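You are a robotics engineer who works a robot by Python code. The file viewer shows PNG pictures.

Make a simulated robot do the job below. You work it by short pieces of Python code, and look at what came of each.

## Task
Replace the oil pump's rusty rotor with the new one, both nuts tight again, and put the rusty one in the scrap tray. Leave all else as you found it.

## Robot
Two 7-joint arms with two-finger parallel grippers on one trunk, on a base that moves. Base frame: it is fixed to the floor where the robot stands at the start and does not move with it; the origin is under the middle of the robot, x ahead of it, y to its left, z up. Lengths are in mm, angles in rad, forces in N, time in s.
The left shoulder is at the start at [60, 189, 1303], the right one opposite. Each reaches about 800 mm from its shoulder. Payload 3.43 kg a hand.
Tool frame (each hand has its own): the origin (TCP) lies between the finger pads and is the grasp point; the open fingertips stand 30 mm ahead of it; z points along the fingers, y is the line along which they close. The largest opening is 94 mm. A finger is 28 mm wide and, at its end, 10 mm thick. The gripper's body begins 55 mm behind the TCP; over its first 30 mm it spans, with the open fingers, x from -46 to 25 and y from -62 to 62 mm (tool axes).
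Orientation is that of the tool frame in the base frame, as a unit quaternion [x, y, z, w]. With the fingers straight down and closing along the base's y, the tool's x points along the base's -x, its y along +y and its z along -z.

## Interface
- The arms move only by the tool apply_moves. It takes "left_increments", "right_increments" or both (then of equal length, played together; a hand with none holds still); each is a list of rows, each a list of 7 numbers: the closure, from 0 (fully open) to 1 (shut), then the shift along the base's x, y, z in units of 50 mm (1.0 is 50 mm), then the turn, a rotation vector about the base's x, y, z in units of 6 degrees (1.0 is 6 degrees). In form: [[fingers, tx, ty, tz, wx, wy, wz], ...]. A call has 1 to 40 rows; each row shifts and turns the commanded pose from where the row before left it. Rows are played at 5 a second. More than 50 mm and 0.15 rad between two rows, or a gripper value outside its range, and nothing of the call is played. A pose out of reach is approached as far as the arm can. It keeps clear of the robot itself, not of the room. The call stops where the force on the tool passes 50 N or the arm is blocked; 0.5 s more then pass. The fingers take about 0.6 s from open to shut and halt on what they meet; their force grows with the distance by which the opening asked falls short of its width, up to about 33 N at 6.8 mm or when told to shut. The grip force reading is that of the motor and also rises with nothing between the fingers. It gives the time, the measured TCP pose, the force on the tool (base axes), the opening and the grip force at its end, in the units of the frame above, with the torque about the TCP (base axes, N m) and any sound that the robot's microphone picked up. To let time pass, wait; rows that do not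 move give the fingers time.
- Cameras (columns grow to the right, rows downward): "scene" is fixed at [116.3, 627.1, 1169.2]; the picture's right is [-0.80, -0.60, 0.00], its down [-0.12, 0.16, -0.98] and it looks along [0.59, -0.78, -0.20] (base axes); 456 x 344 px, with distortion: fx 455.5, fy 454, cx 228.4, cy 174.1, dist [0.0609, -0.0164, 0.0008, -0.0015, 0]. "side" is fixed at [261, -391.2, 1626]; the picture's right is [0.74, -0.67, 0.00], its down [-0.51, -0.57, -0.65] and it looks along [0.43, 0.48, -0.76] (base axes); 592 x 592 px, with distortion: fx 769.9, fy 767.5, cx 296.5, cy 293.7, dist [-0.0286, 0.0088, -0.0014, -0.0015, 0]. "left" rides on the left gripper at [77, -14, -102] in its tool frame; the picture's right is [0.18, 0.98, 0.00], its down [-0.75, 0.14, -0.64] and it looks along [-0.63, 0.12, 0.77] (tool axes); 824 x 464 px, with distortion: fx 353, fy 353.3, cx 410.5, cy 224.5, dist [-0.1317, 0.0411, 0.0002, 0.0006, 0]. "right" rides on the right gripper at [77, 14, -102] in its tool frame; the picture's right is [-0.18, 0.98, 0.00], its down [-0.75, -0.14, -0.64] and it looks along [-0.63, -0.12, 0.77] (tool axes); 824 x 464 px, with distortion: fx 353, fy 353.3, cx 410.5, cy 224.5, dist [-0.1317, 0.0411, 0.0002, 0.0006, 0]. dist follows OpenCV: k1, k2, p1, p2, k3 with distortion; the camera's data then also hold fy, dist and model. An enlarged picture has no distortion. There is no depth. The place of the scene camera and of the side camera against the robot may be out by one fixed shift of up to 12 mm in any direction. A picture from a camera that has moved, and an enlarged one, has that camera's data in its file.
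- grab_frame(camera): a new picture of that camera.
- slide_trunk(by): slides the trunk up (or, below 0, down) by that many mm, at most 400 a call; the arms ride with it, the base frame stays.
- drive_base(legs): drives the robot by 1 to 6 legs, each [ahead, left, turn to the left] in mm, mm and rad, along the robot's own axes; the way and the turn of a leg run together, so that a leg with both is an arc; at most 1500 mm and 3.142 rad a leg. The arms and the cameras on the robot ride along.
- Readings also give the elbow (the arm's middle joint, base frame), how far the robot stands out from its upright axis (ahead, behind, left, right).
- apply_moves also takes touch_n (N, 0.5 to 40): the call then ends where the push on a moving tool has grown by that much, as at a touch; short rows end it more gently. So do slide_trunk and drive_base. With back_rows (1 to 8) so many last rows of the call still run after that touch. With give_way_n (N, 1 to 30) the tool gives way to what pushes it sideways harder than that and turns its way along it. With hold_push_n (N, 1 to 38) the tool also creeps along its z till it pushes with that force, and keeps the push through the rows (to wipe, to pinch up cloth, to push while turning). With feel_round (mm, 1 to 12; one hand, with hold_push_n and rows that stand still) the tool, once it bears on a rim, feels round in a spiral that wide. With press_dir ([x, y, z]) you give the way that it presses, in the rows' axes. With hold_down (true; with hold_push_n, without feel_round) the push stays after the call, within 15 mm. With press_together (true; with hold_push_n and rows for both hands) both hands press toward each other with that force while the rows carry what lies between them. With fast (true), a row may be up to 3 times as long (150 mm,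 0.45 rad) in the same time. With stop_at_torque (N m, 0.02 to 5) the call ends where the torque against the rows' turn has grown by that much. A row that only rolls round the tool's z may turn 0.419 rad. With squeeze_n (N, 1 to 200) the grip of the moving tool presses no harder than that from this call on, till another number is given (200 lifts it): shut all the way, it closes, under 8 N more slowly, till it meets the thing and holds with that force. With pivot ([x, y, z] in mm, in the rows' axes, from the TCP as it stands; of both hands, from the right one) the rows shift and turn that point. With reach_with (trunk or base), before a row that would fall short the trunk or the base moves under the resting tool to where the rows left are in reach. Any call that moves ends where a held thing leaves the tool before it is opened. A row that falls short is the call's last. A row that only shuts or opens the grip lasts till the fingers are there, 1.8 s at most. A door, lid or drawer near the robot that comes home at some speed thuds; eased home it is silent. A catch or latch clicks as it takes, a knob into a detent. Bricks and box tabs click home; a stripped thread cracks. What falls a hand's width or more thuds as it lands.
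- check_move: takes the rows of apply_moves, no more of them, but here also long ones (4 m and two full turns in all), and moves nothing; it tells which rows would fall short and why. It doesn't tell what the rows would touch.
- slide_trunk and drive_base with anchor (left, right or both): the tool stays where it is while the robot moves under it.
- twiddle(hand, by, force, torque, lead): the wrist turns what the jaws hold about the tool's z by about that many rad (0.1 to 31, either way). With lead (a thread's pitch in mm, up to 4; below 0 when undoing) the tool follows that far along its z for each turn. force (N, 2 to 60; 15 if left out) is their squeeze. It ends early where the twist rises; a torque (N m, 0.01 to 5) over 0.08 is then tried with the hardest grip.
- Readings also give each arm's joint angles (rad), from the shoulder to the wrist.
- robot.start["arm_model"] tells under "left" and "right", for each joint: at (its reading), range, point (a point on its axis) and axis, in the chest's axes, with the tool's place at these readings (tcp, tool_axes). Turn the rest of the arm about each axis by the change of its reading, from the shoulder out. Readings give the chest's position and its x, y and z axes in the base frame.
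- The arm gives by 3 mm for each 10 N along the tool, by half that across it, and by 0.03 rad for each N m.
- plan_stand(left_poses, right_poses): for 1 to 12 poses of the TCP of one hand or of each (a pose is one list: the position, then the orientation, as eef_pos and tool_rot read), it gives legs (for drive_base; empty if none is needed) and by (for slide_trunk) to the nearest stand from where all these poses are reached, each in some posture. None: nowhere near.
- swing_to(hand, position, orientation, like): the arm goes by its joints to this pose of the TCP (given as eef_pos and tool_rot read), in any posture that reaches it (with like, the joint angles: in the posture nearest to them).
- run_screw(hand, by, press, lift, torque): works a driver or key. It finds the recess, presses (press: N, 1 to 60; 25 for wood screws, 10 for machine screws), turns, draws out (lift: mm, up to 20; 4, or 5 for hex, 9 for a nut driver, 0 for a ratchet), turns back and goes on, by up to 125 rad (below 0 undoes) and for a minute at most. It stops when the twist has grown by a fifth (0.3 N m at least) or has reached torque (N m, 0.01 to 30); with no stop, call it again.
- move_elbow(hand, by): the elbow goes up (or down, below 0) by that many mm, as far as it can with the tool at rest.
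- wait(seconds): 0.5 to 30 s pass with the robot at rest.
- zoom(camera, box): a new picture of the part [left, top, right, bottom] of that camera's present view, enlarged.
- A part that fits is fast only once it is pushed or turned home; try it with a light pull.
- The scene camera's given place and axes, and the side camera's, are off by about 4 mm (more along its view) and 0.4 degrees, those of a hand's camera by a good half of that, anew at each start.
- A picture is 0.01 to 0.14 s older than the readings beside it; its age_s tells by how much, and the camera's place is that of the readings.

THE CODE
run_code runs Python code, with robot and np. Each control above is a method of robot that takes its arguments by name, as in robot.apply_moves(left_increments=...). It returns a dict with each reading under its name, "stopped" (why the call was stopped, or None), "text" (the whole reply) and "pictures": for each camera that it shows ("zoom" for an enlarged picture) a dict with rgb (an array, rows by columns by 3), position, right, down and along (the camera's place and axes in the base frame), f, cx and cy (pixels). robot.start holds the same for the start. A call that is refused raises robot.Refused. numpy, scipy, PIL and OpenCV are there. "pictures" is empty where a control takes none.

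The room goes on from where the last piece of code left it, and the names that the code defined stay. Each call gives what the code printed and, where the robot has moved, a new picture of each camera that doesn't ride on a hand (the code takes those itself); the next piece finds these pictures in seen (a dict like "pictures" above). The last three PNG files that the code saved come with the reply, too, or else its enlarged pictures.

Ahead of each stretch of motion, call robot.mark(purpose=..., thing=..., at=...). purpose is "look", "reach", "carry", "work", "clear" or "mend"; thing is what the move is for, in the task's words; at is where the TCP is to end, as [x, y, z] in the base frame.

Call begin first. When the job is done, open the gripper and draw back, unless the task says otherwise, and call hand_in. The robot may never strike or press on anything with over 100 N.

Request:
begin()

```text
The code runs in /workdir/runs/start0.
t: 0.0
left_eef_pos: [442.8, 136.2, 1068.8]
left_tool_rot: [0.0, 1.0, 0.0, 0.0]
left_ft_force: [-0.3, -0.9, 0.1]
left_wrist_torque: [0.01, -0.01, -0.01]
left_opening: 94.1
left_grasp_force: 0.0
left_joint angles: [-0.136, 0.55, 0.405, 1.724, 0.0, 0.461, 0.136]
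left_elbow: [289.9, 158.6, 1499.7]
right_eef_pos: [307.1, -169.0, 1112.7]
right_tool_rot: [0.0, 1.0, 0.0, 0.0]
right_ft_force: [-0.7, 0.2, 0.4]
right_wrist_torque: [0.01, 0.01, -0.01]
right_opening: 93.9
right_grasp_force: 0.0
right_joint angles: [-0.084, 0.047, 0.614, 2.176, 0.0, 0.304, 0.084]
right_elbow: [192.3, -179.0, 1565.9]
trunk travel left (down, up): [-875.0, 115.0]
robot x, y, heading: [3.8, -0.2, -0.004]
stands out: [489.0, 230.0, 262.0, 260.0]
chest position: [2.7, -1.2, 1302.8]
chest axes: [[1.0, 0.0, -0.0014], [0.0, 1.0, 0.0001], [0.0014, -0.0001, 1.0]]
at 0 s; pictures: scene, side
```

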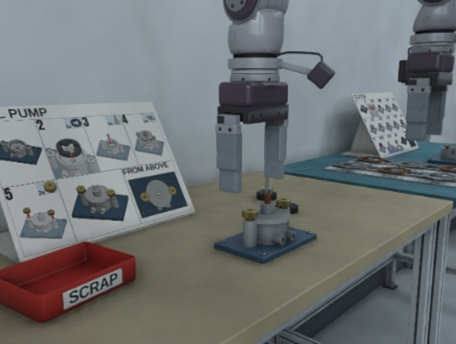

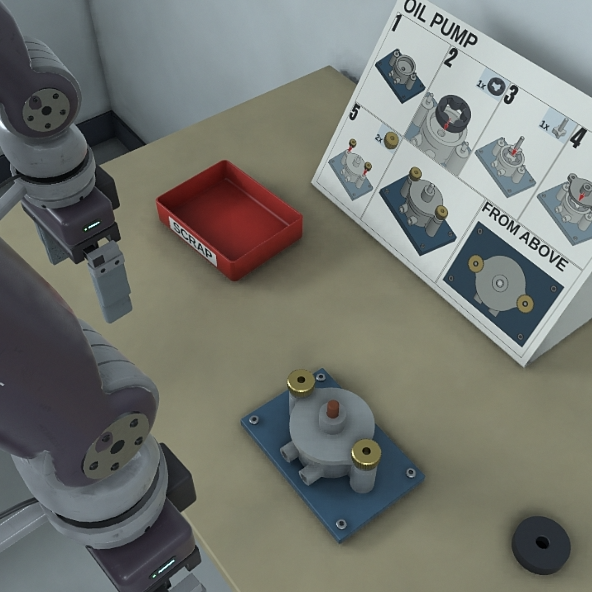

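```python
from PIL import Image
import json
def sv(p,name,scale=1):
    im=Image.fromarray(p['rgb'] if isinstance(p,dict) else p)
    if scale!=1: im=im.resize((int(im.width*scale),int(im.height*scale)),Image.LANCZOS)
    im.save(name)
print({k:(v if k not in('pictures',) else list(v)) for k,v in robot.start.items()})
r=robot.zoom(camera='side',box=[330,0,592,262]); z1=r['pictures']['zoom']; print(r['text'], z1['rgb'].shape); sv(z1,'a.png')
r=robot.zoom(camera='side',box=[230,340,440,550]); z2=r['pictures']['zoom']; sv(z2,'b.png')
r=robot.zoom(camera='scene',box=[200,160,330,280]); z3=r['pictures']['zoom']; sv(z3,'c.png')
print({k:v for k,v in z1.items() if k!='rgb'})
```

```text
{'stopped': None, 'text': 't: 0.0\nleft_eef_pos: [442.8, 136.2, 1068.8]\nleft_tool_rot: [0.0, 1.0, 0.0, 0.0]\nleft_ft_force: [-0.3, -0.9, 0.1]\nleft_wrist_torque: [0.01, -0.01, -0.01]\nleft_opening: 94.1\nleft_grasp_force: 0.0\nleft_joint angles: [-0.136, 0.55, 0.405, 1.724, 0.0, 0.461, 0.136]\nleft_elbow: [289.9, 158.6, 1499.7]\nright_eef_pos: [307.1, -169.0, 1112.7]\nright_tool_rot: [0.0, 1.0, 0.0, 0.0]\nright_ft_force: [-0.7, 0.2, 0.4]\nright_wrist_torque: [0.01, 0.01, -0.01]\nright_opening: 93.9\nright_grasp_force: 0.0\nright_joint angles: [-0.084, 0.047, 0.614, 2.176, 0.0, 0.304, 0.084]\nright_elbow: [192.3, -179.0, 1565.9]\ntrunk travel left (down, up): [-875.0, 115.0]\nrobot x, y, heading: [3.8, -0.2, -0.004]\nstands out: [489.0, 230.0, 262.0, 260.0]\nchest position: [2.7, -1.2, 1302.8]\nchest axes: [[1.0, 0.0, -0.0014], [0.0, 1.0, 0.0001], [0.0014, -0.0001, 1.0]]', 't': 0.0, 'left_eef_pos': [442.8, 136.2, 1068.8], 'left_tool_rot': [0.0, 1.0, 0.0, 0.0], 'left_ft_force': [-0.3, -0.9, 0.1], 'left_wrist_torque': [0.01, -0.01, -0.01], 'left_opening': 94.1, 'left_grasp_force': 0.0, 'left_joint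 angles': [-0.136, 0.55, 0.405, 1.724, 0.0, 0.461, 0.136], 'left_elbow': [289.9, 158.6, 1499.7], 'right_eef_pos': [307.1, -169.0, 1112.7], 'right_tool_rot': [0.0, 1.0, 0.0, 0.0], 'right_ft_force': [-0.7, 0.2, 0.4], 'right_wrist_torque': [0.01, 0.01, -0.01], 'right_opening': 93.9, 'right_grasp_force': 0.0, 'right_joint angles': [-0.084, 0.047, 0.614, 2.176, 0.0, 0.304, 0.084], 'right_elbow': [192.3, -179.0, 1565.9], 'trunk travel left (down, up)': [-875.0, 115.0], 'robot x, y, heading': [3.8, -0.2, -0.004], 'stands out': [489.0, 230.0, 262.0, 260.0], 'chest position': [2.7, -1.2, 1302.8], 'chest axes': [[1.0, 0.0, -0.0014], [0.0, 1.0, 0.0001], [0.0014, -0.0001, 1.0]], 'pictures': ['scene', 'right', 'left', 'side'], 'arm_model': {'left': {'at': [-0.13526, 0.55065, 0.40509, 1.72508, -0.00017, 0.46042, 0.13544], 'range': [[-2.25147, 2.25147], [-0.31416, 2.70526], [-0.45379, 1.65806], [0.03491, 2.56563], [-2.86234, 2.86234], [-2.00713, 0.95993], [-3.00197, 3.00197]], 'point': [[58.3, 189.0, -99.5], [58.1, 189.0, 0.5], [140.3, 177.8, 135.9], [288.5, 157.6, 199.4], [357.5, 148.2, 137.4], [438.8, 137.2, -27.2], [438.9, 137.2, -97.2]], 'axis': [[-0.0014, 0.0001, 1.0], [0.1349, 0.9909, 0.0001], [0.1349, 0.9909, 0.0001], [0.1349, 0.9909, 0.0001], [-0.4419, 0.0601, 0.895], [0.135, 0.9908, 0.0002], [-0.0018, 0.0001, 1.0]], 'slides': [False, False, False, False, False, False, False], 'tcp': [439.1, 137.1, -232.2], 'tool_axes': [[-1.0, 0.0, -0.0018], [0.0, 1.0, -0.0001], [0.0018, -0.0001, -1.0]]}, 'right': {'at': [-0.08378, 0.04695, 0.61401, 2.1766, -0.00087, 0.30351, 0.08447], 'range': [[-2.25147, 2.25147], [-0.31416, 2.70526], [-0.45379, 1.65806], [0.03491, 2.56563], [-2.86234, 2.86234], [-2.00713, 0.95993], [-3.00197, 3.00197]], 'point': [[58.3, -188.7, -99.5], [58.1, -188.7, 0.5],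 [65.3, -188.0, 159.1], [189.6, -177.6, 263.3], [248.5, -172.7, 191.2], [303.6, -168.1, 15.8], [303.7, -168.1, -54.2]], 'axis': [[0.0014, -0.0001, -1.0], [-0.0837, 0.9965, -0.0002], [-0.0837, 0.9965, -0.0002], [-0.0837, 0.9965, -0.0002], [0.2996, 0.0249, -0.9537], [-0.0844, 0.9964, -0.0005], [0.002, -0.0003, -1.0]], 'slides': [False, False, False, False, False, False, False], 'tcp': [304.0, -168.1, -189.2], 'tool_axes': [[-1.0, -0.0001, -0.002], [-0.0001, 1.0, -0.0003], [0.002, -0.0003, -1.0]]}}}
2.24 times; it has an f, cx and cy of its own (592, 592, 3)
{'position': array([ 261. , -391.2, 1626. ]), 'right': array([ 0.7448, -0.6672,  0.    ]), 'down': array([-0.5077, -0.5667, -0.649 ]), 'along': array([ 0.433 ,  0.4834, -0.7608]), 'f': 1720.9, 'cx': -74.9, 'cy': 662.9, 'age_s': 0.11}
at 0 s; pictures: a.png, b.png, c.png
```

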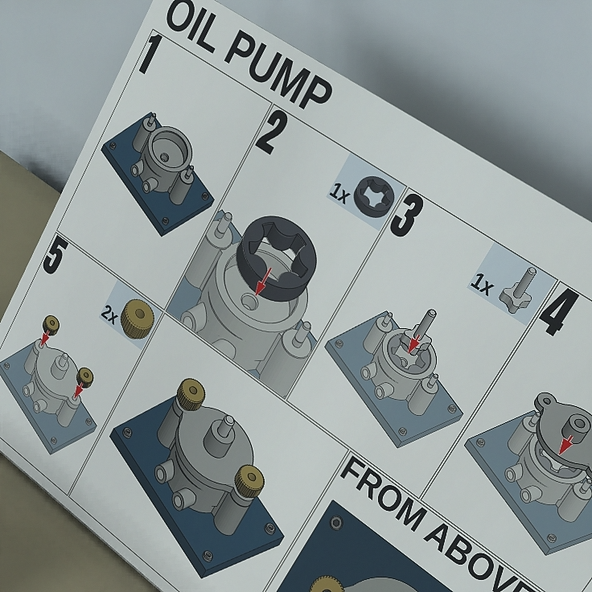

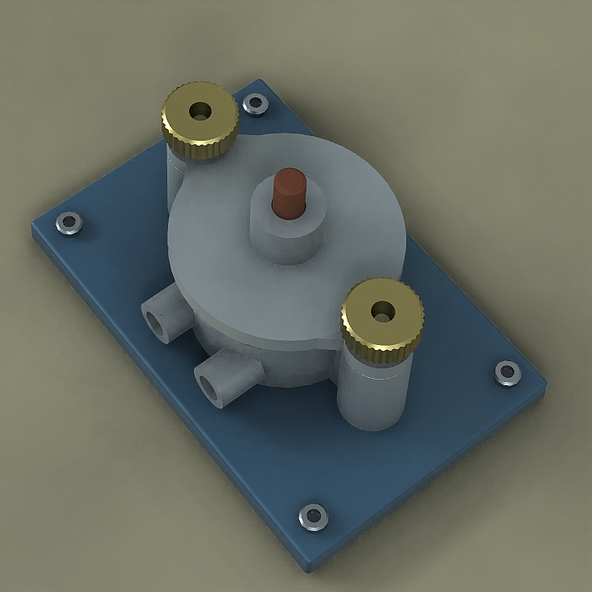

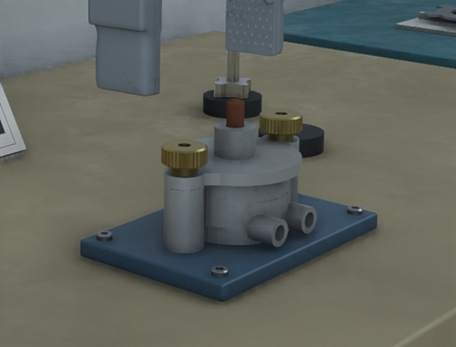

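```python
sv(robot.start['pictures']['left'],'a.png'); sv(robot.start['pictures']['right'],'b.png')
r=robot.zoom(camera='scene',box=[0,100,200,260]); sv(r['pictures']['zoom'],'c.png',2)
for c in ['left','right','scene','side']: print({k:v for k,v in robot.start['pictures'][c].items() if k!='rgb'})
```

```text
{'position': array([ 366.9,  122.2, 1171.8]), 'right': array([-1.839e-01,  9.829e-01,  9.000e-04]), 'down': array([0.7528, 0.1402, 0.6431]), 'along': array([ 0.632 ,  0.119 , -0.7658]), 'f': 353.0, 'cx': 410.5, 'cy': 224.5, 'fy': 353.3, 'dist': array([-0.1317,  0.0411,  0.0002,  0.0006,  0.    ]), 'model': 'radial', 'age_s': 0.036}
{'position': array([ 230.6, -152.7, 1214.1]), 'right': array([ 1.839e-01,  9.829e-01, -4.000e-04]), 'down': array([ 0.7544, -0.1408,  0.6413]), 'along': array([ 0.6303, -0.1182, -0.7673]), 'f': 353.0, 'cx': 410.5, 'cy': 224.5, 'fy': 353.3, 'dist': array([-0.1317,  0.0411,  0.0002,  0.0006,  0.    ]), 'model': 'radial', 'age_s': 0.036}
{'position': array([ 116.3,  627.1, 1169.2]), 'right': array([-0.7966, -0.6046,  0.    ]), 'down': array([-0.123 ,  0.162 , -0.9791]), 'along': array([ 0.5919, -0.7799, -0.2034]), 'f': 455.5, 'cx': 228.4, 'cy': 174.1, 'fy': 454.0, 'dist': array([ 0.0609, -0.0164,  0.0008, -0.0015,  0.    ]), 'model': 'radial', 'age_s': 0.126}
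{'position': array([ 261. , -391.2, 1626. ]), 'right': array([ 0.7448, -0.6672,  0.    ]), 'down': array([-0.5077, -0.5667, -0.649 ]), 'along': array([ 0.433 ,  0.4834, -0.7608]), 'f': 769.9, 'cx': 296.5, 'cy': 293.7, 'fy': 767.5, 'dist': array([-0.0286,  0.0088, -0.0014, -0.0015,  0.    ]), 'model': 'radial', 'age_s': 0.11}
at 0 s; pictures: a.png, b.png, c.png
```

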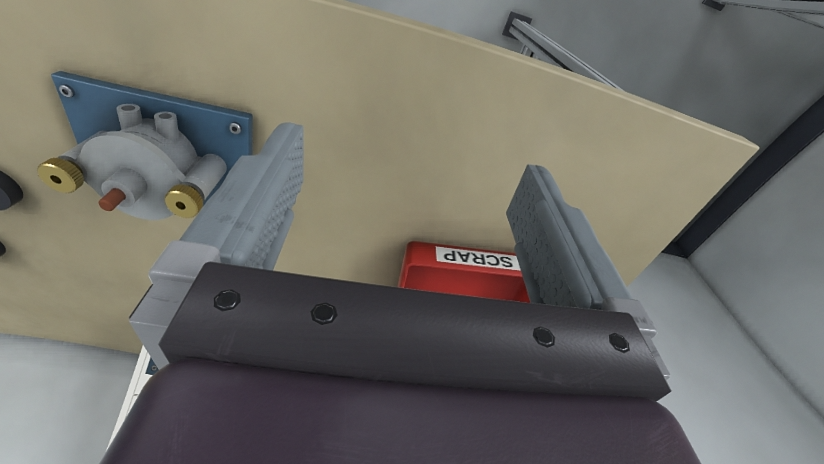

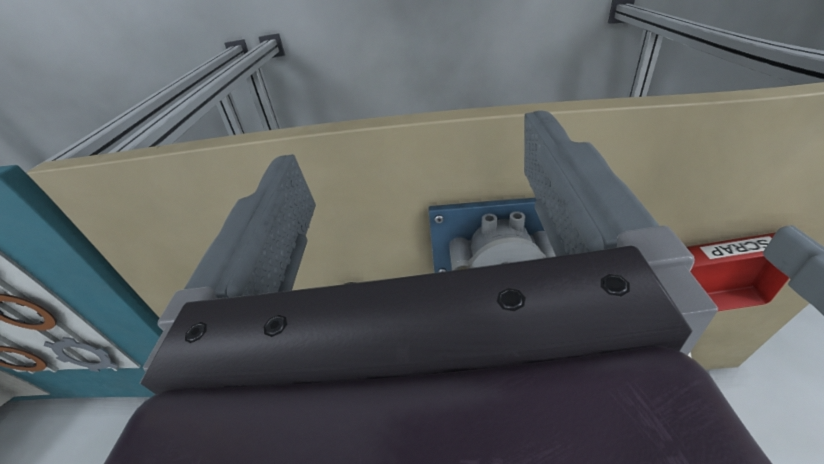

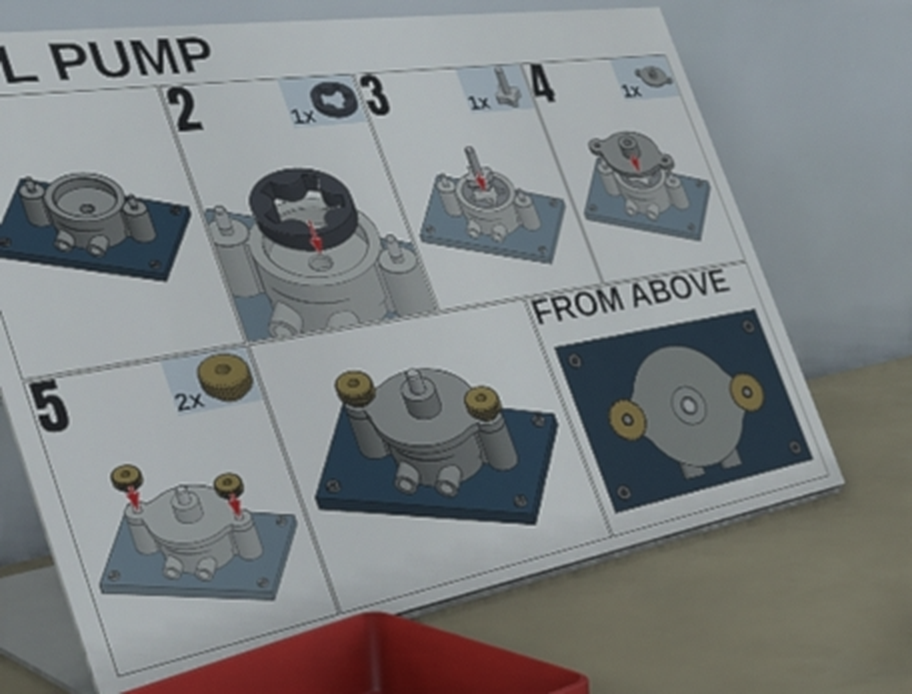

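```python
import cv2
from scipy.spatial.transform import Rotation as Rot
def ray(p,u,v):
    if 'dist' in p:
        K=np.array([[p['f'],0,p['cx']],[0,p.get('fy',p['f']),p['cy']],[0,0,1]])
        x,y=cv2.undistortPointsIter(np.array([[[u,v]]],float),K,np.array(p['dist'],float),None,None,(3,100,1e-9))[0,0]
    else:
        x=(u-p['cx'])/p['f']; y=(v-p['cy'])/p['f']
    d=np.array(p['along'])+x*np.array(p['right'])+y*np.array(p['down'])
    return np.array(p['position'],float), d/np.linalg.norm(d)
def proj(p,X):
    X=np.atleast_2d(X)-np.array(p['position'])
    z=X@np.array(p['along']); x=X@np.array(p['right'])/z; y=X@np.array(p['down'])/z
    if 'dist' in p:
        k1,k2,p1,p2,k3=p['dist']; r2=x*x+y*y; f=1+k1*r2+k2*r2*r2+k3*r2**3
        x,y=x*f+2*p1*x*y+p2*(r2+2*x*x), y*f+p1*(r2+2*y*y)+2*p2*x*y
    return np.c_[p['f']*x+p['cx'],p.get('fy',p['f'])*y+p['cy']]
def tri(*obs):
    A=np.zeros((3,3));b=np.zeros(3);R=[]
    for p,u,v in obs:
        o,d=ray(p,u,v);M=np.eye(3)-np.outer(d,d);A+=M;b+=M@o;R.append((o,M))
    X=np.linalg.solve(A,b)
    return X.round(1),[round(float(np.linalg.norm(M@(X-o))),1) for o,M in R]
def onz(p,u,v,z):
    o,d=ray(p,u,v); return (o+d*(z-o[2])/d[2]).round(1)
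def Z(cam,box,name=None,scale=1):
    p=robot.zoom(camera=cam,box=box)['pictures']['zoom']
    if name: sv(p,name,scale)
    return p
zl=Z('left',[0,60,284,220],'a.png'); print(zl['rgb'].shape,{k:v for k,v in zl.items() if k!='rgb'})
zs=Z('scene',[232,175,308,232],'b.png',2); print(zs['rgb'].shape)
zs2=Z('side',[490,492,590,592],'c.png')
```

```text
(460, 824, 3) {'position': array([ 366.9,  122.2, 1171.8]), 'right': array([-1.839e-01,  9.829e-01,  9.000e-04]), 'down': array([0.7528, 0.1402, 0.6431]), 'along': array([ 0.632 ,  0.119 , -0.7658]), 'f': 878.0, 'cx': 1144.2, 'cy': 463.4, 'age_s': 0.036}
(347, 456, 3)
at 0 s; pictures: a.png, b.png, c.png
```

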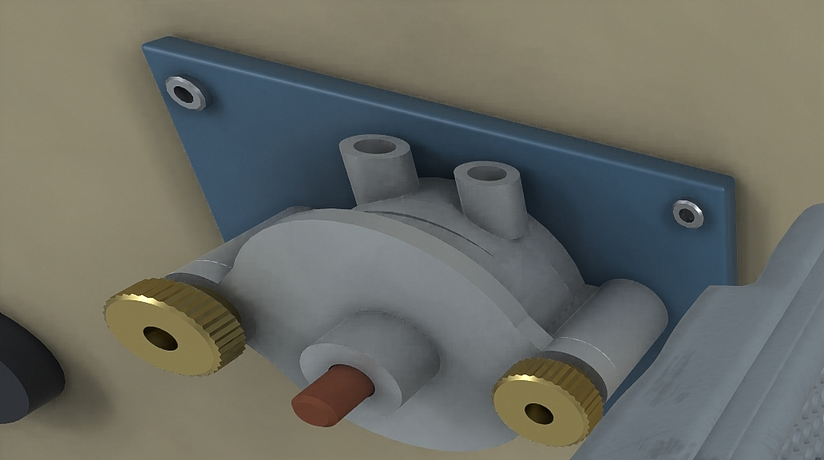

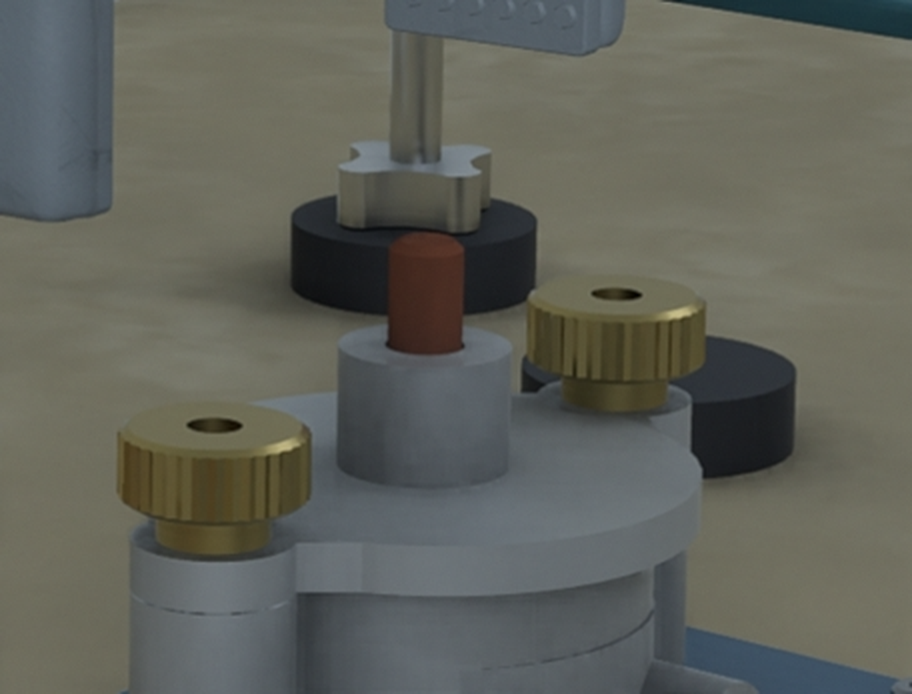

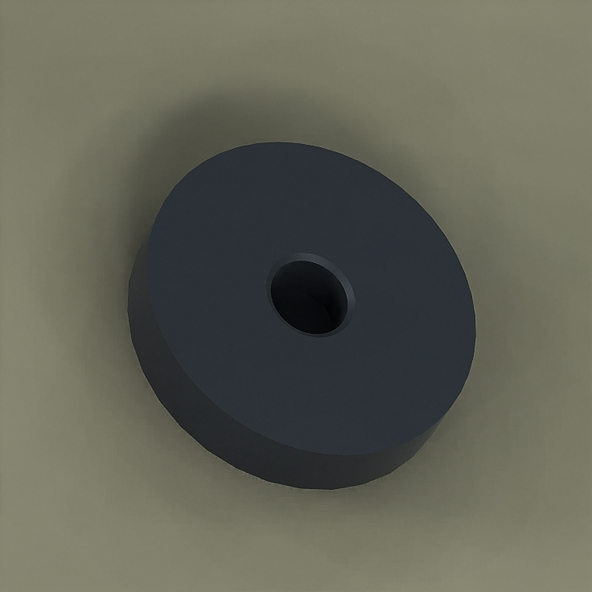

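```python
S=robot.start['pictures']
O={'nutL':[(z2,200,111),(zl,539,413),(zs,107,212.3)],
'nutR':[(z2,382.5,312),(zl,160,338),(zs,308.3,147)],
'shaft':[(z2,290,180),(zl,314,410),(zs,213.5,121.5)],
's+':[(z2,69,222),(zl,687,214),(z3,219,270)],
's-':[(z2,313,516),(zl,184,93),(z3,355,209),(S['right'],438.5,219)],
'f+':[(z2,256,103),(z3,104,235)]}
for k,o in O.items():
    print(k,tri(*o))
    if len(o)>2: print('    ',tri(o[0],o[1]),tri(o[0],o[2]),tri(o[1],o[2]))
print(tri(O['s-'][1],O['s-'][3]))
zr=Z('right',[420,180,560,280],'a.png')
zsh=Z('side',[400,60,540,200],'b.png',1.5)
zsh2=Z('side',[440,180,592,350],'c.png',1.5)
```

```text
nutL (array([577.7, -45.6, 932.8]), [0.4, 1.5, 1.3])
     (array([577.7, -45.5, 934. ]), [0.8, 0.8]) (array([577.2, -45.3, 932.2]), [0.5, 0.5]) (array([579.3, -47.3, 931.6]), [1.2, 1.2])
nutR (array([ 568.7, -154.3,  932.6]), [0.7, 1.9, 1.6])
     (array([ 567.8, -154.4,  934.8]), [0.6, 0.6]) (array([ 568.7, -153.4,  931.3]), [0.1, 0.1]) (array([ 573.6, -161.7,  928.7]), [0.2, 0.2])
shaft (array([573.1, -99.9, 951.6]), [0.5, 1.3, 1.3])
     (array([572.7, -99.9, 953.2]), [0.3, 0.3]) (array([572.9, -99.3, 950.7]), [0.5, 0.5]) (array([ 576.1, -104. ,  949.3]), [0.6, 0.6])
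s+ (array([531.4, -17.1, 866.8]), [0.0, 0.7, 0.7])
     (array([531.8, -16.9, 866.7]), [0.3, 0.3]) (array([531. , -17.2, 866.8]), [0.3, 0.3]) (array([531.4, -17.1, 866.8]), [0.7, 0.7])
s- (array([ 517.3, -172.4,  866.4]), [1.6, 2.9, 0.9, 3.8])
     (array([ 517.5, -174.2,  868.7]), [0.1, 0.1]) (array([ 518.7, -173.3,  865.6]), [0.0, 0.0]) (array([ 520.6, -178.7,  863.7]), [0.8, 0.8])
f+ (array([627.6, -25.4, 866. ]), [0.8, 0.8])
(array([ 513.8, -170.2,  870.4]), [2.6, 2.6])
at 0 s; pictures: a.png, b.png, c.png
```

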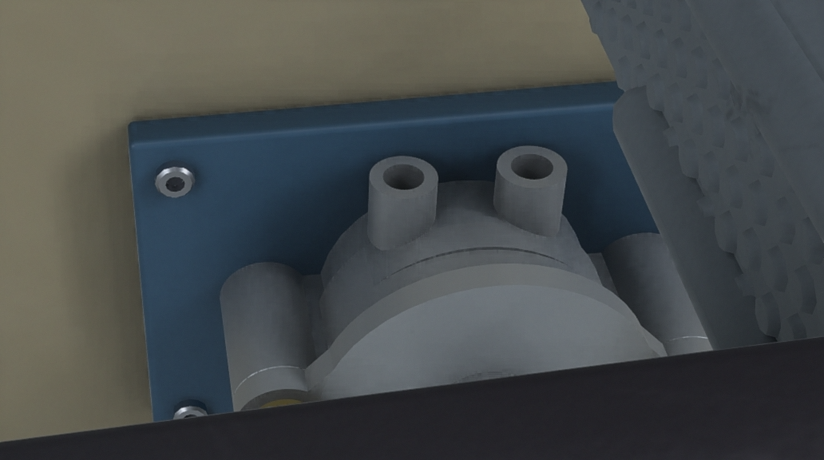

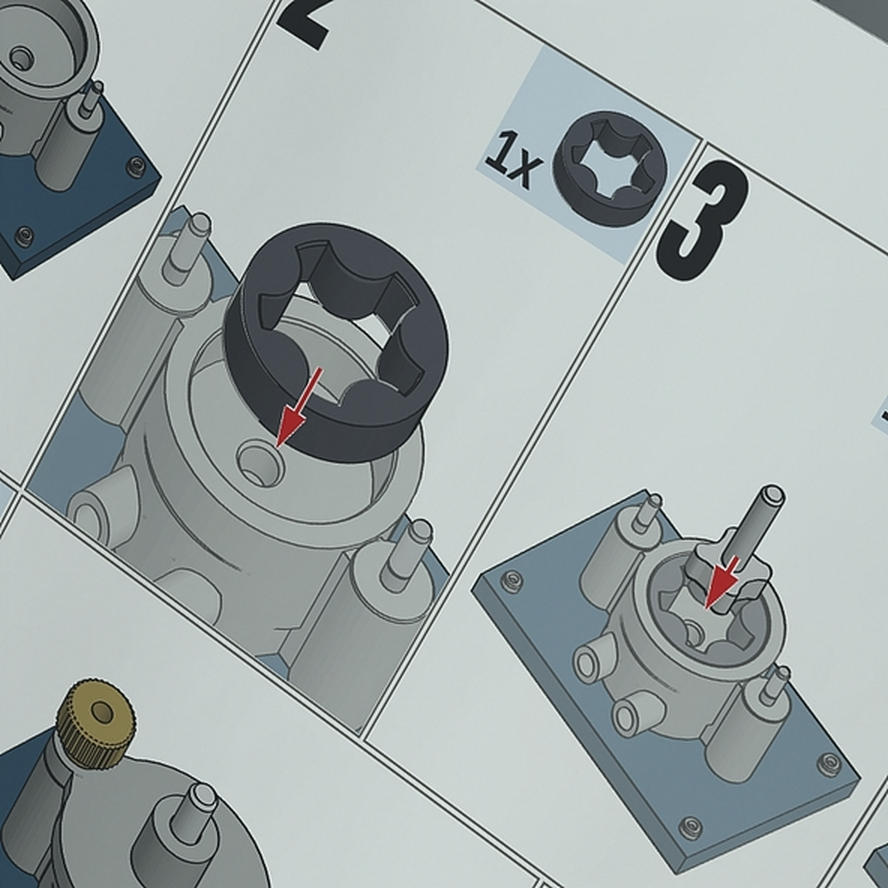

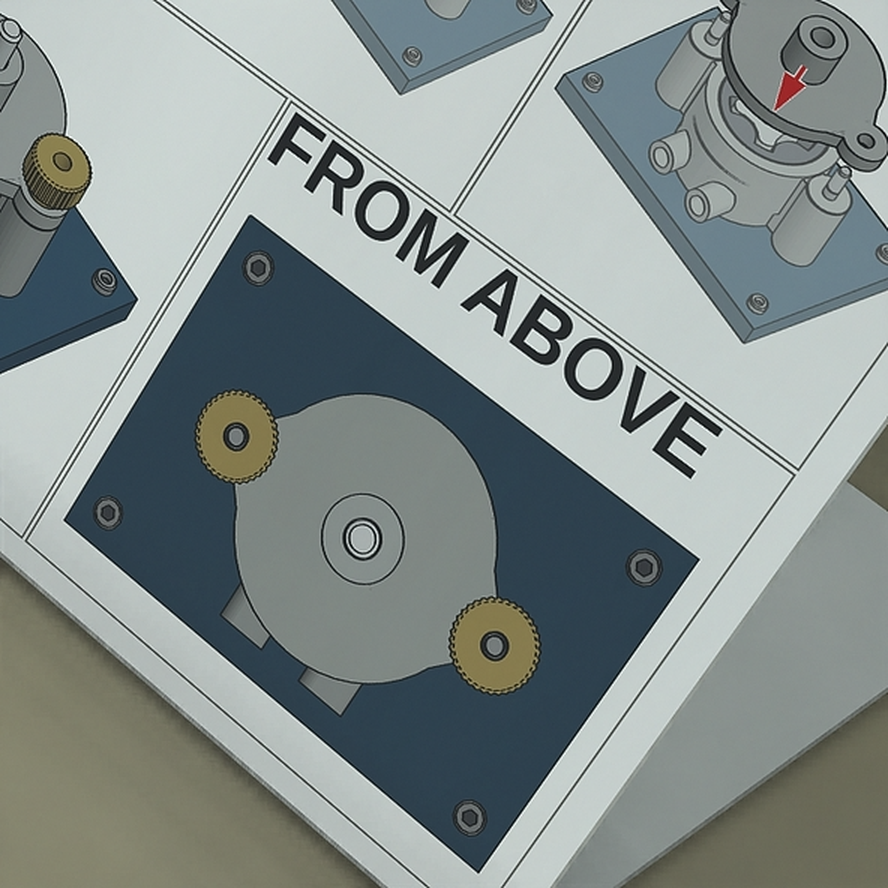

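```python
print('plate corner bottom',tri((z3,224,302),(z2,33,237)), 'top',tri((z3,224,288),(z2,32,224),(zl,733,180)))
print('plate corner2 bottom',tri((z3,377,228),(z2,308,574),(zl,169,37)))
print('table corner',tri((S['left'],758,148),(S['side'],100,165)))
for zt in (852,855):
    print('empty puck',onz(zs2,311,294,zt+16),'new puck top',onz(zs,207,110,zt+16))
    print('tray bottom', onz(S['side'],235,281,zt),onz(S['side'],302,236,zt),onz(S['side'],161,221,zt))
print('tray rim',tri((S['side'],233,262),(S['scene'],135,257),(S['left'],408,243)), tri((S['side'],156,200),(S['scene'],38,297)),tri((S['side'],303,215),(S['scene'],83,242)))
a=Z('scene',[240,165,300,215],'a.png',2)
b=Z('side',[335,425,400,490],'b.png',1.3)
c=Z('right',[150,90,720,400],'c.png',1.5)
```

```text
plate corner bottom (array([520.2,  -6. , 852.5]), [0.6, 0.6]) top (array([519.9,  -3.8, 860.8]), [1.8, 1.9, 2.5])
plate corner2 bottom (array([ 506.3, -184.7,  851.9]), [1.0, 0.4, 1.2])
table corner (array([ 257.4, -398.5, 1608.3]), [18.9, 18.9])
empty puck [ 656.8 -326.2  868. ] new puck top [ 758.2 -389.4  868. ]
tray bottom [655.1 172.3 852. ] [779.  175.4 852. ] [648.4 333.2 852. ]
empty puck [ 655.2 -326.5  871. ] new puck top [ 751.8 -379.3  871. ]
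tray bottom [653.6 170.1 855. ] [777.  173.2 855. ] [646.9 330.4 855. ]
tray rim (array([646.6, 170.6, 887. ]), [8.5, 5.3, 13.3]) (array([647.5, 335. , 891.5]), [0.4, 0.4]) (array([779.6, 174.8, 890.7]), [1.6, 1.6])
at 0 s; pictures: a.png, b.png, c.png
```

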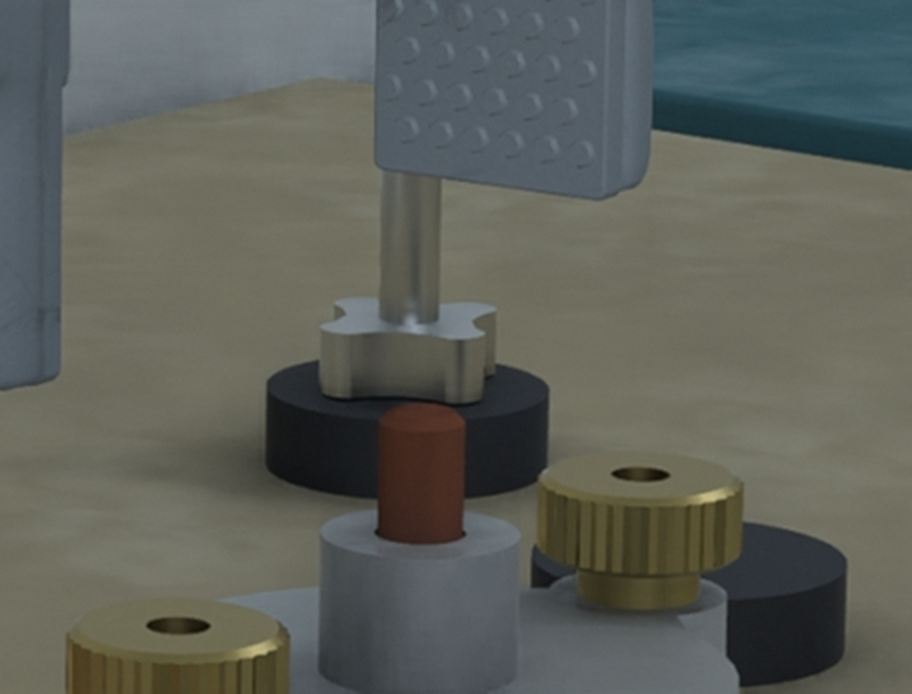

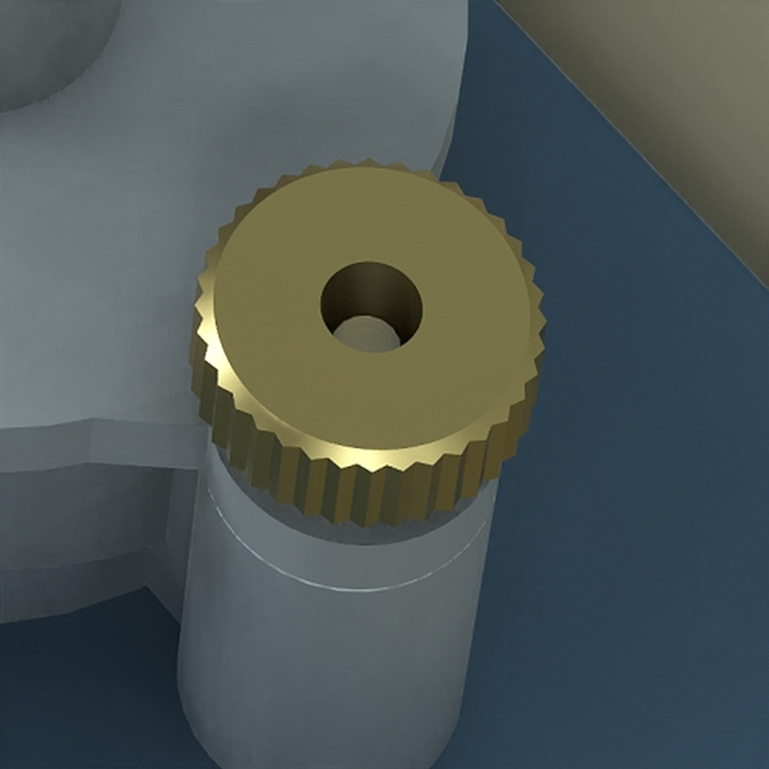

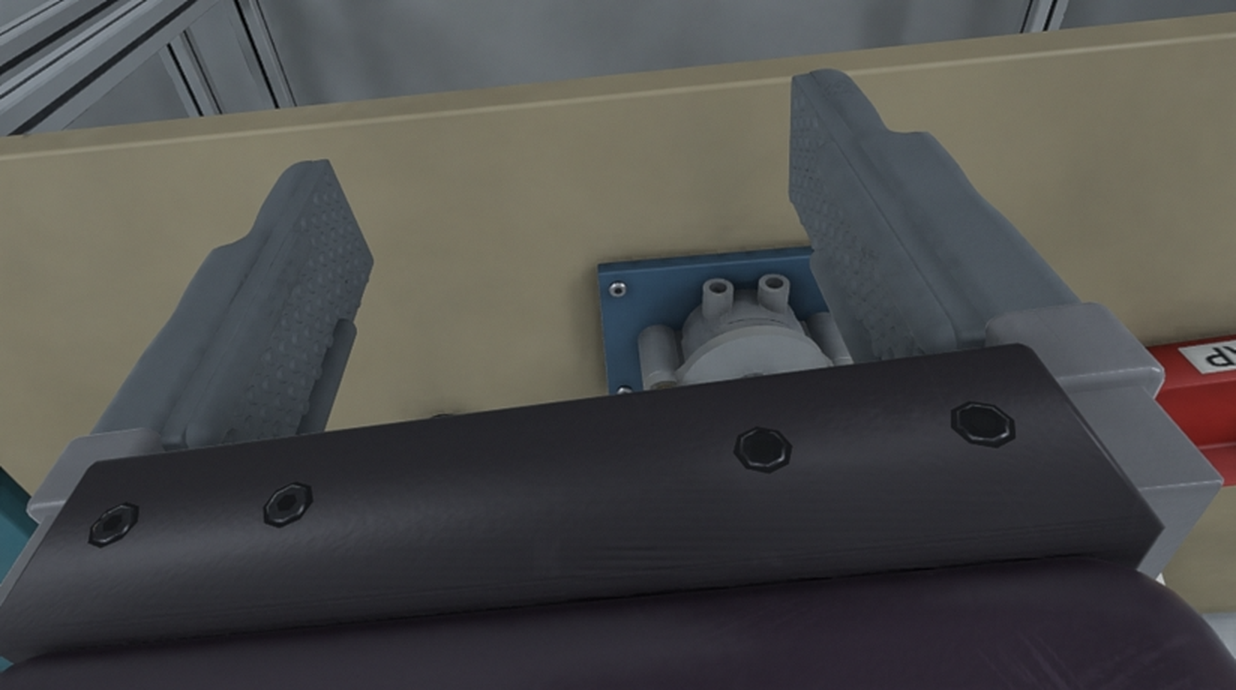

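```python
ST=dict(robot.start)
R0=Rot.from_quat([0,1,0,0])
def Q(yaw): return (Rot.from_euler('z',yaw,degrees=True)*R0)
def pose(p,yaw=0): return list(map(float,p))+list(map(float,Q(yaw).as_quat()))
print(robot.plan_stand(left_poses=[pose([578,-45,949]),pose([573,-100,1020]),pose([700,250,950])],right_poses=[pose([568,-154,949]),pose([755,-385,925]),pose([755,-385,1010]),pose([573,-100,1020])])['text'])
def chk(h,p,yaw=0):
    d=(np.array(p)-ST[h+'_eef_pos'])/50
    w=(Q(yaw)*Rot.from_quat(ST[h+'_tool_rot']).inv()).as_rotvec(degrees=True)/6
    return robot.check_move(**{h+'_increments':[[0,*map(float,d),*map(float,w)]]})['text']
for h,p,y in [('right',[568,-154,949],0),('right',[755,-385,925],0),('right',[755,-385,1000],0),('right',[700,230,950],0),('left',[700,250,950],0),('left',[573,-100,950],0),('left',[578,-45,949],0),('right',[540,-260,885],0),('left',[560,70,885],0)]:
    print(h,p,chk(h,p,y))
```

```text
legs: [[300.0, -75.0, 0.0]]
by: 0.0
right [568, -154, 949] every row is in reach
right [755, -385, 925] right hand would fall short: row 1 (row 1: joint 6 at its end (1 is at the shoulder); short by 173.0 mm and 0.0 rad; no clear posture reaches the last pose from here; it does with the base 200.0 mm ahead and 0.0 to the left and the trunk moved by -150.0; with reach_with the robot looks for a place from which the rows are in reach)
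right [755, -385, 1000] right hand would fall short: row 1 (row 1: joint 6 at its end (1 is at the shoulder); short by 172.0 mm and 0.0 rad; no clear posture reaches the last pose from here; it does with the base 200.0 mm ahead and 0.0 to the left; with reach_with the robot looks for a place from which the rows are in reach)
right [700, 230, 950] right hand would fall short: row 1 (row 1: joint 6 at its end (1 is at the shoulder); short by 219.0 mm and 0.0 rad; no clear posture reaches the last pose from here; it does with the base 212.0 mm ahead and 212.0 to the left; with reach_with the robot looks for a place from which the rows are in reach)
left [700, 250, 950] left hand would fall short: row 1 (row 1: joint 6 at its end (1 is at the shoulder); short by 92.0 mm and 0.0 rad; no clear posture reaches the last pose from here; it does with the base 200.0 mm ahead and 0.0 to the left; with reach_with the robot looks for a place from which the rows are in reach)
left [573, -100, 950] left hand would fall short: row 1 (row 1: joint 6 at its end (1 is at the shoulder); short by 32.0 mm and 0.0 rad; no clear posture reaches the last pose from here; it does with the base 100.0 mm ahead and 0.0 to the left; it does with the tool turned by [0.0, -0.524, 0.0] rad about the base axes; with reach_with the robot looks for a place from which the rows are in reach)
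left [578, -45, 949] left hand would fall short: row 1 (row 1: joint 6 at its end (1 is at the shoulder); short by 6.0 mm and 0.0 rad; no clear posture reaches the last pose from here; it does with the base 100.0 mm ahead and 0.0 to the left; it does with the tool turned by [0.0, -0.262, 0.0] rad about the base axes; with reach_with the robot looks for a place from which the rows are in reach)
right [540, -260, 885] every row is in reach
left [560, 70, 885] every row is in reach
at 0 s; pictures: scene, side
```

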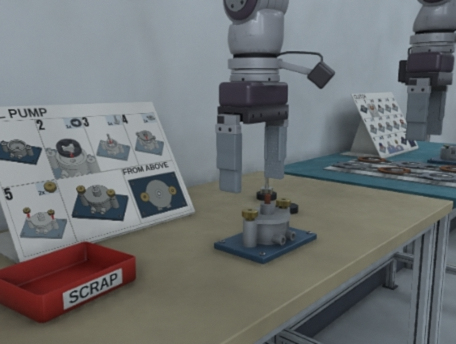

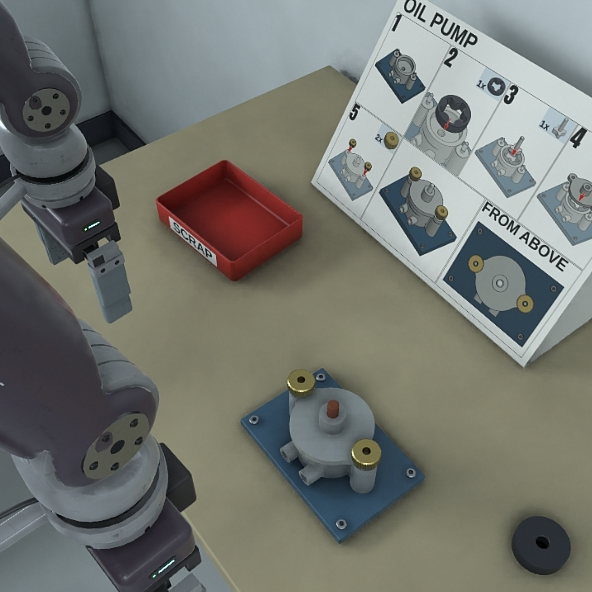

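```python
for c,u,v in [('side',238,590),('side',200,528),('left',758,146),('left',340,3),('right',30,170),('right',400,121),('right',800,88),('scene',453,202),('scene',230,340)]:
    print(c,onz(S[c],u,v,852))
for c,u,v in [('right',236,48),('right',270,44),('right',622,8),('left',517,24)]:
    print('foot',c,onz(S[c],u,v,0))
print('sheet',onz(S['side'],312,183,852),onz(S['side'],524,366,852))
print('sheet top',tri((S['scene'],152,102),(S['scene'],152,102),(S['side'],592,118)))
AM=robot.start['arm_model']
def fk(h,q):
    m=AM[h]; R=np.eye(3); t=np.zeros(3); pts=[]
    for i in range(7):
        a=np.array(m['axis'][i]);p=np.array(m['point'][i]);Ri=Rot.from_rotvec(a/np.linalg.norm(a)*(q[i]-m['at'][i])).as_matrix()
        pts.append(R@p+t)
        t=R@(p-Ri@p)+t; R=R@Ri
    return R@np.array(m['tcp'])+t, R@np.array(m['tool_axes']).T, pts
from scipy.optimize import least_squares
def ik(h,p,b,yaw=0):
    m=AM[h];rg=np.array(m['range']);q0=np.array(m['at'])
    def f(q):
        x,R,_=fk(h,q); return np.r_[x+np.array(b)-p,300*Rot.from_matrix(R@Q(yaw).as_matrix().T).as_rotvec(),0.5*(q-q0)]
    s=least_squares(f,q0,bounds=(rg[:,0]+.03,rg[:,1]-.03)); return s.x.round(2),round(np.linalg.norm(s.fun[:6]),1)
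for b in ([183,-90,1303],[203,-90,1303]):
  for h,p in [('right',[568,-154,949]),('right',[755,-385,925]),('right',[755,-385,1010]),('right',[573,-100,1020]),('left',[700,240,950]),('left',[573,-100,950]),('right',[690,210,950])]:
    print(b,h,p,ik(h,p,b))
```

```text
side [ 397.9 -151.1  852. ]
side [409.3 -73.8 852. ]
left [451.8 523.1 852. ]
left [412.9  73.4 852. ]
right [ 345.2 -681.   852. ]
right [ 382.3 -192.8  852. ]
right [414.7 246.5 852. ]
scene [ 353.2 -658.8  852. ]
scene [425.7 216.  852. ]
foot right [ 374.6 -767.6    0. ]
foot right [ 389.5 -649.7    0. ]
foot right [480.3 474.2   0. ]
foot left [492.2 476.2   0. ]
sheet [865.7 248.8 852. ] [ 831.4 -173.1  852. ]
sheet top (array([ 913.1, -118.6, 1126.2]), [10.5, 10.5, 21.0])
[183, -90, 1303] right [568, -154, 949] (array([-0.36,  0.76,  0.62,  1.6 ,  0.  ,  0.16,  0.36]), np.float64(0.0))
[183, -90, 1303] right [755, -385, 925] (array([ 0.2 ,  1.39,  0.13,  0.88, -0.  ,  0.74, -0.2 ]), np.float64(0.0))
[183, -90, 1303] right [755, -385, 1010] (array([ 0.2 ,  1.14,  0.17,  1.03, -0.  ,  0.8 , -0.2 ]), np.float64(0.0))
[183, -90, 1303] right [573, -100, 1020] (array([-0.49,  0.62,  0.53,  1.64,  0.  ,  0.35,  0.49]), np.float64(0.0))
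[183, -90, 1303] left [700, 240, 950] (array([ 0.3 ,  1.13,  0.26,  1.19, -0.  ,  0.56, -0.3 ]), np.float64(0.0))
[183, -90, 1303] left [573, -100, 950] (array([-0.54,  0.87,  0.47,  1.54,  0.  ,  0.26,  0.54]), np.float64(0.0))
[183, -90, 1303] right [690, 210, 950] (array([-0.83,  1.72, -0.22,  0.54,  0.  ,  0.93,  0.83]), np.float64(75.4))
[203, -90, 1303] right [568, -154, 949] (array([-0.39,  0.72,  0.66,  1.65,  0.01,  0.11,  0.38]), np.float64(0.0))
[203, -90, 1303] right [755, -385, 925] (array([ 0.21,  1.3 ,  0.2 ,  1.  , -0.  ,  0.65, -0.21]), np.float64(0.0))
[203, -90, 1303] right [755, -385, 1010] (array([ 0.21,  1.05,  0.23,  1.13, -0.  ,  0.73, -0.21]), np.float64(0.0))
[203, -90, 1303] right [573, -100, 1020] (array([-0.52,  0.57,  0.57,  1.7 ,  0.  ,  0.31,  0.52]), np.float64(0.0))
[203, -90, 1303] left [700, 240, 950] (array([ 0.31,  1.07,  0.31,  1.27, -0.  ,  0.5 , -0.31]), np.float64(0.0))
[203, -90, 1303] left [573, -100, 950] (array([-0.57,  0.83,  0.51,  1.59,  0.  ,  0.21,  0.56]), np.float64(0.0))
[203, -90, 1303] right [690, 210, 950] (array([-0.85,  1.71, -0.22,  0.57,  0.  ,  0.93,  0.85]), np.float64(65.3))
at 0 s; pictures: none, as the robot has not moved
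```

```python
def show(r,hs=('left','right')):
    ST.update({k:v for k,v in r.items() if k!='pictures'})
    keep=[l for l in r['text'].split('\n') if not any(l.startswith(s) for s in ('trunk travel','stands out','chest axes','left_elbow','right_elbow')) and not any(l.startswith(o+'_') for o in ('left','right') if o not in hs)]
    print(' | '.join(keep)); return r
robot.mark(purpose='reach',thing='right nut of the oil pump',at=[512,-199,1113])
r=show(robot.drive_base(legs=[[205,-30,0]]))
print(list(r['pictures']))
pl=robot.grab_frame(camera='left')['pictures']['left']; pr=robot.grab_frame(camera='right')['pictures']['right']
sv(pl,'a.png'); sv(pr,'b.png')
```

```text
t: 2.1 | left_eef_pos: [650.0, 106.8, 1069.0] | left_tool_rot: [0.0, 1.0, 0.0, -0.001] | left_ft_force: [0.8, 0.2, 0.6] | left_wrist_torque: [-0.05, -0.02, 0.0] | left_opening: 94.1 | left_grasp_force: 0.0 | left_joint angles: [-0.134, 0.552, 0.405, 1.724, 0.0, 0.463, 0.134] | right_eef_pos: [515.0, -199.4, 1112.3] | right_tool_rot: [0.0, 1.0, 0.0, -0.002] | right_ft_force: [-0.3, 0.3, 0.2] | right_wrist_torque: [-0.05, 0.0, 0.01] | right_opening: 93.9 | right_grasp_force: 0.1 | right_joint angles: [-0.082, 0.049, 0.613, 2.175, 0.0, 0.305, 0.082] | robot x, y, heading: [206.7, -29.9, -0.004] | chest position: [209.0, -29.1, 1301.9]
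[]
at 2 s; pictures: scene, side, a.png, b.png
```

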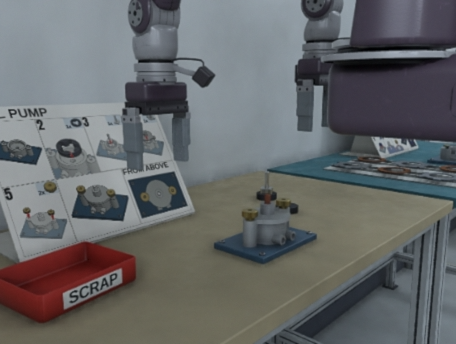

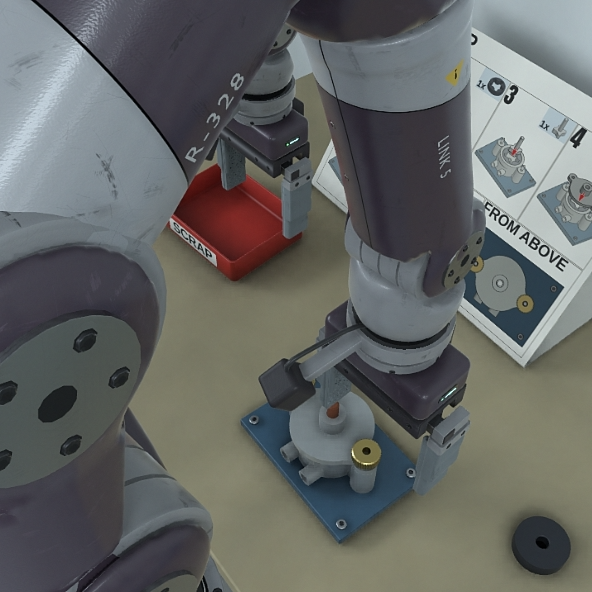

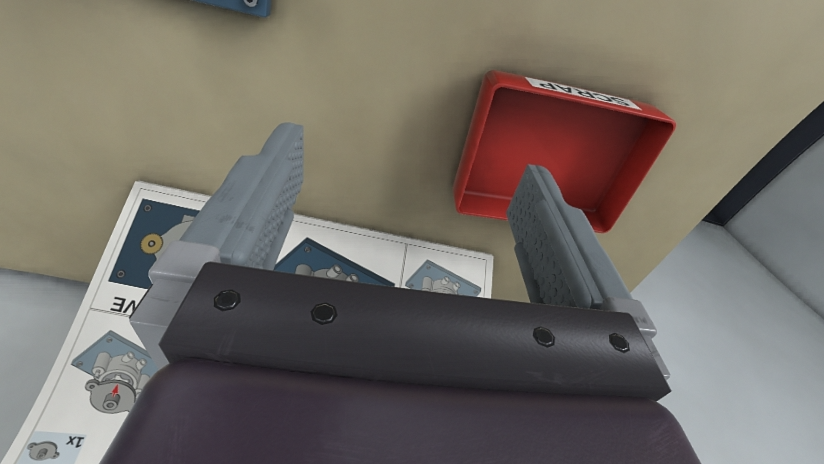

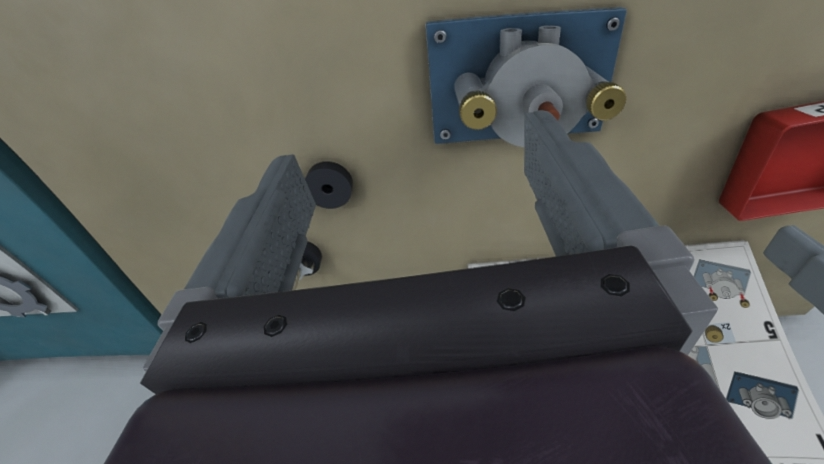

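```python
def Z(cam,box,name=None,scale=1):
    p=robot.zoom(camera=cam,box=[int(round(b)) for b in box])['pictures']['zoom']
    p['cam']=cam; p['st']={k:ST[k] for k in ST if k.endswith(('eef_pos','tool_rot','opening'))}
    if name: sv(p,name,scale)
    return p
def G(cam,name=None,scale=1):
    p=robot.grab_frame(camera=cam)['pictures'][cam]
    p['cam']=cam; p['st']={k:ST[k] for k in ST if k.endswith(('eef_pos','tool_rot','opening'))}
    if name: sv(p,name,scale)
    return p
r1=Z('right',[400,0,660,150],'a.png')
sN=Z('scene',[238,163,296,207],'b.png',2)
sF=Z('scene',[280,80,350,136],'c.png',2)
print({k:v for k,v in r1.items() if k!='rgb'})
```

```text
{'position': array([ 439.2, -182.9, 1213.9]), 'right': array([ 1.838e-01,  9.829e-01, -6.000e-04]), 'down': array([ 0.7567, -0.1411,  0.6383]), 'along': array([ 0.6275, -0.1178, -0.7698]), 'f': 938.9, 'cx': 60.6, 'cy': 659.1, 'age_s': 0.054, 'cam': 'right', 'st': {'left_eef_pos': [650.0, 106.8, 1069.0], 'left_tool_rot': [0.0, 1.0, 0.0, -0.001], 'left_opening': 94.1, 'right_eef_pos': [515.0, -199.4, 1112.3], 'right_tool_rot': [0.0, 1.0, 0.0, -0.002], 'right_opening': 93.9}}
at 2 s; pictures: a.png, b.png, c.png
```

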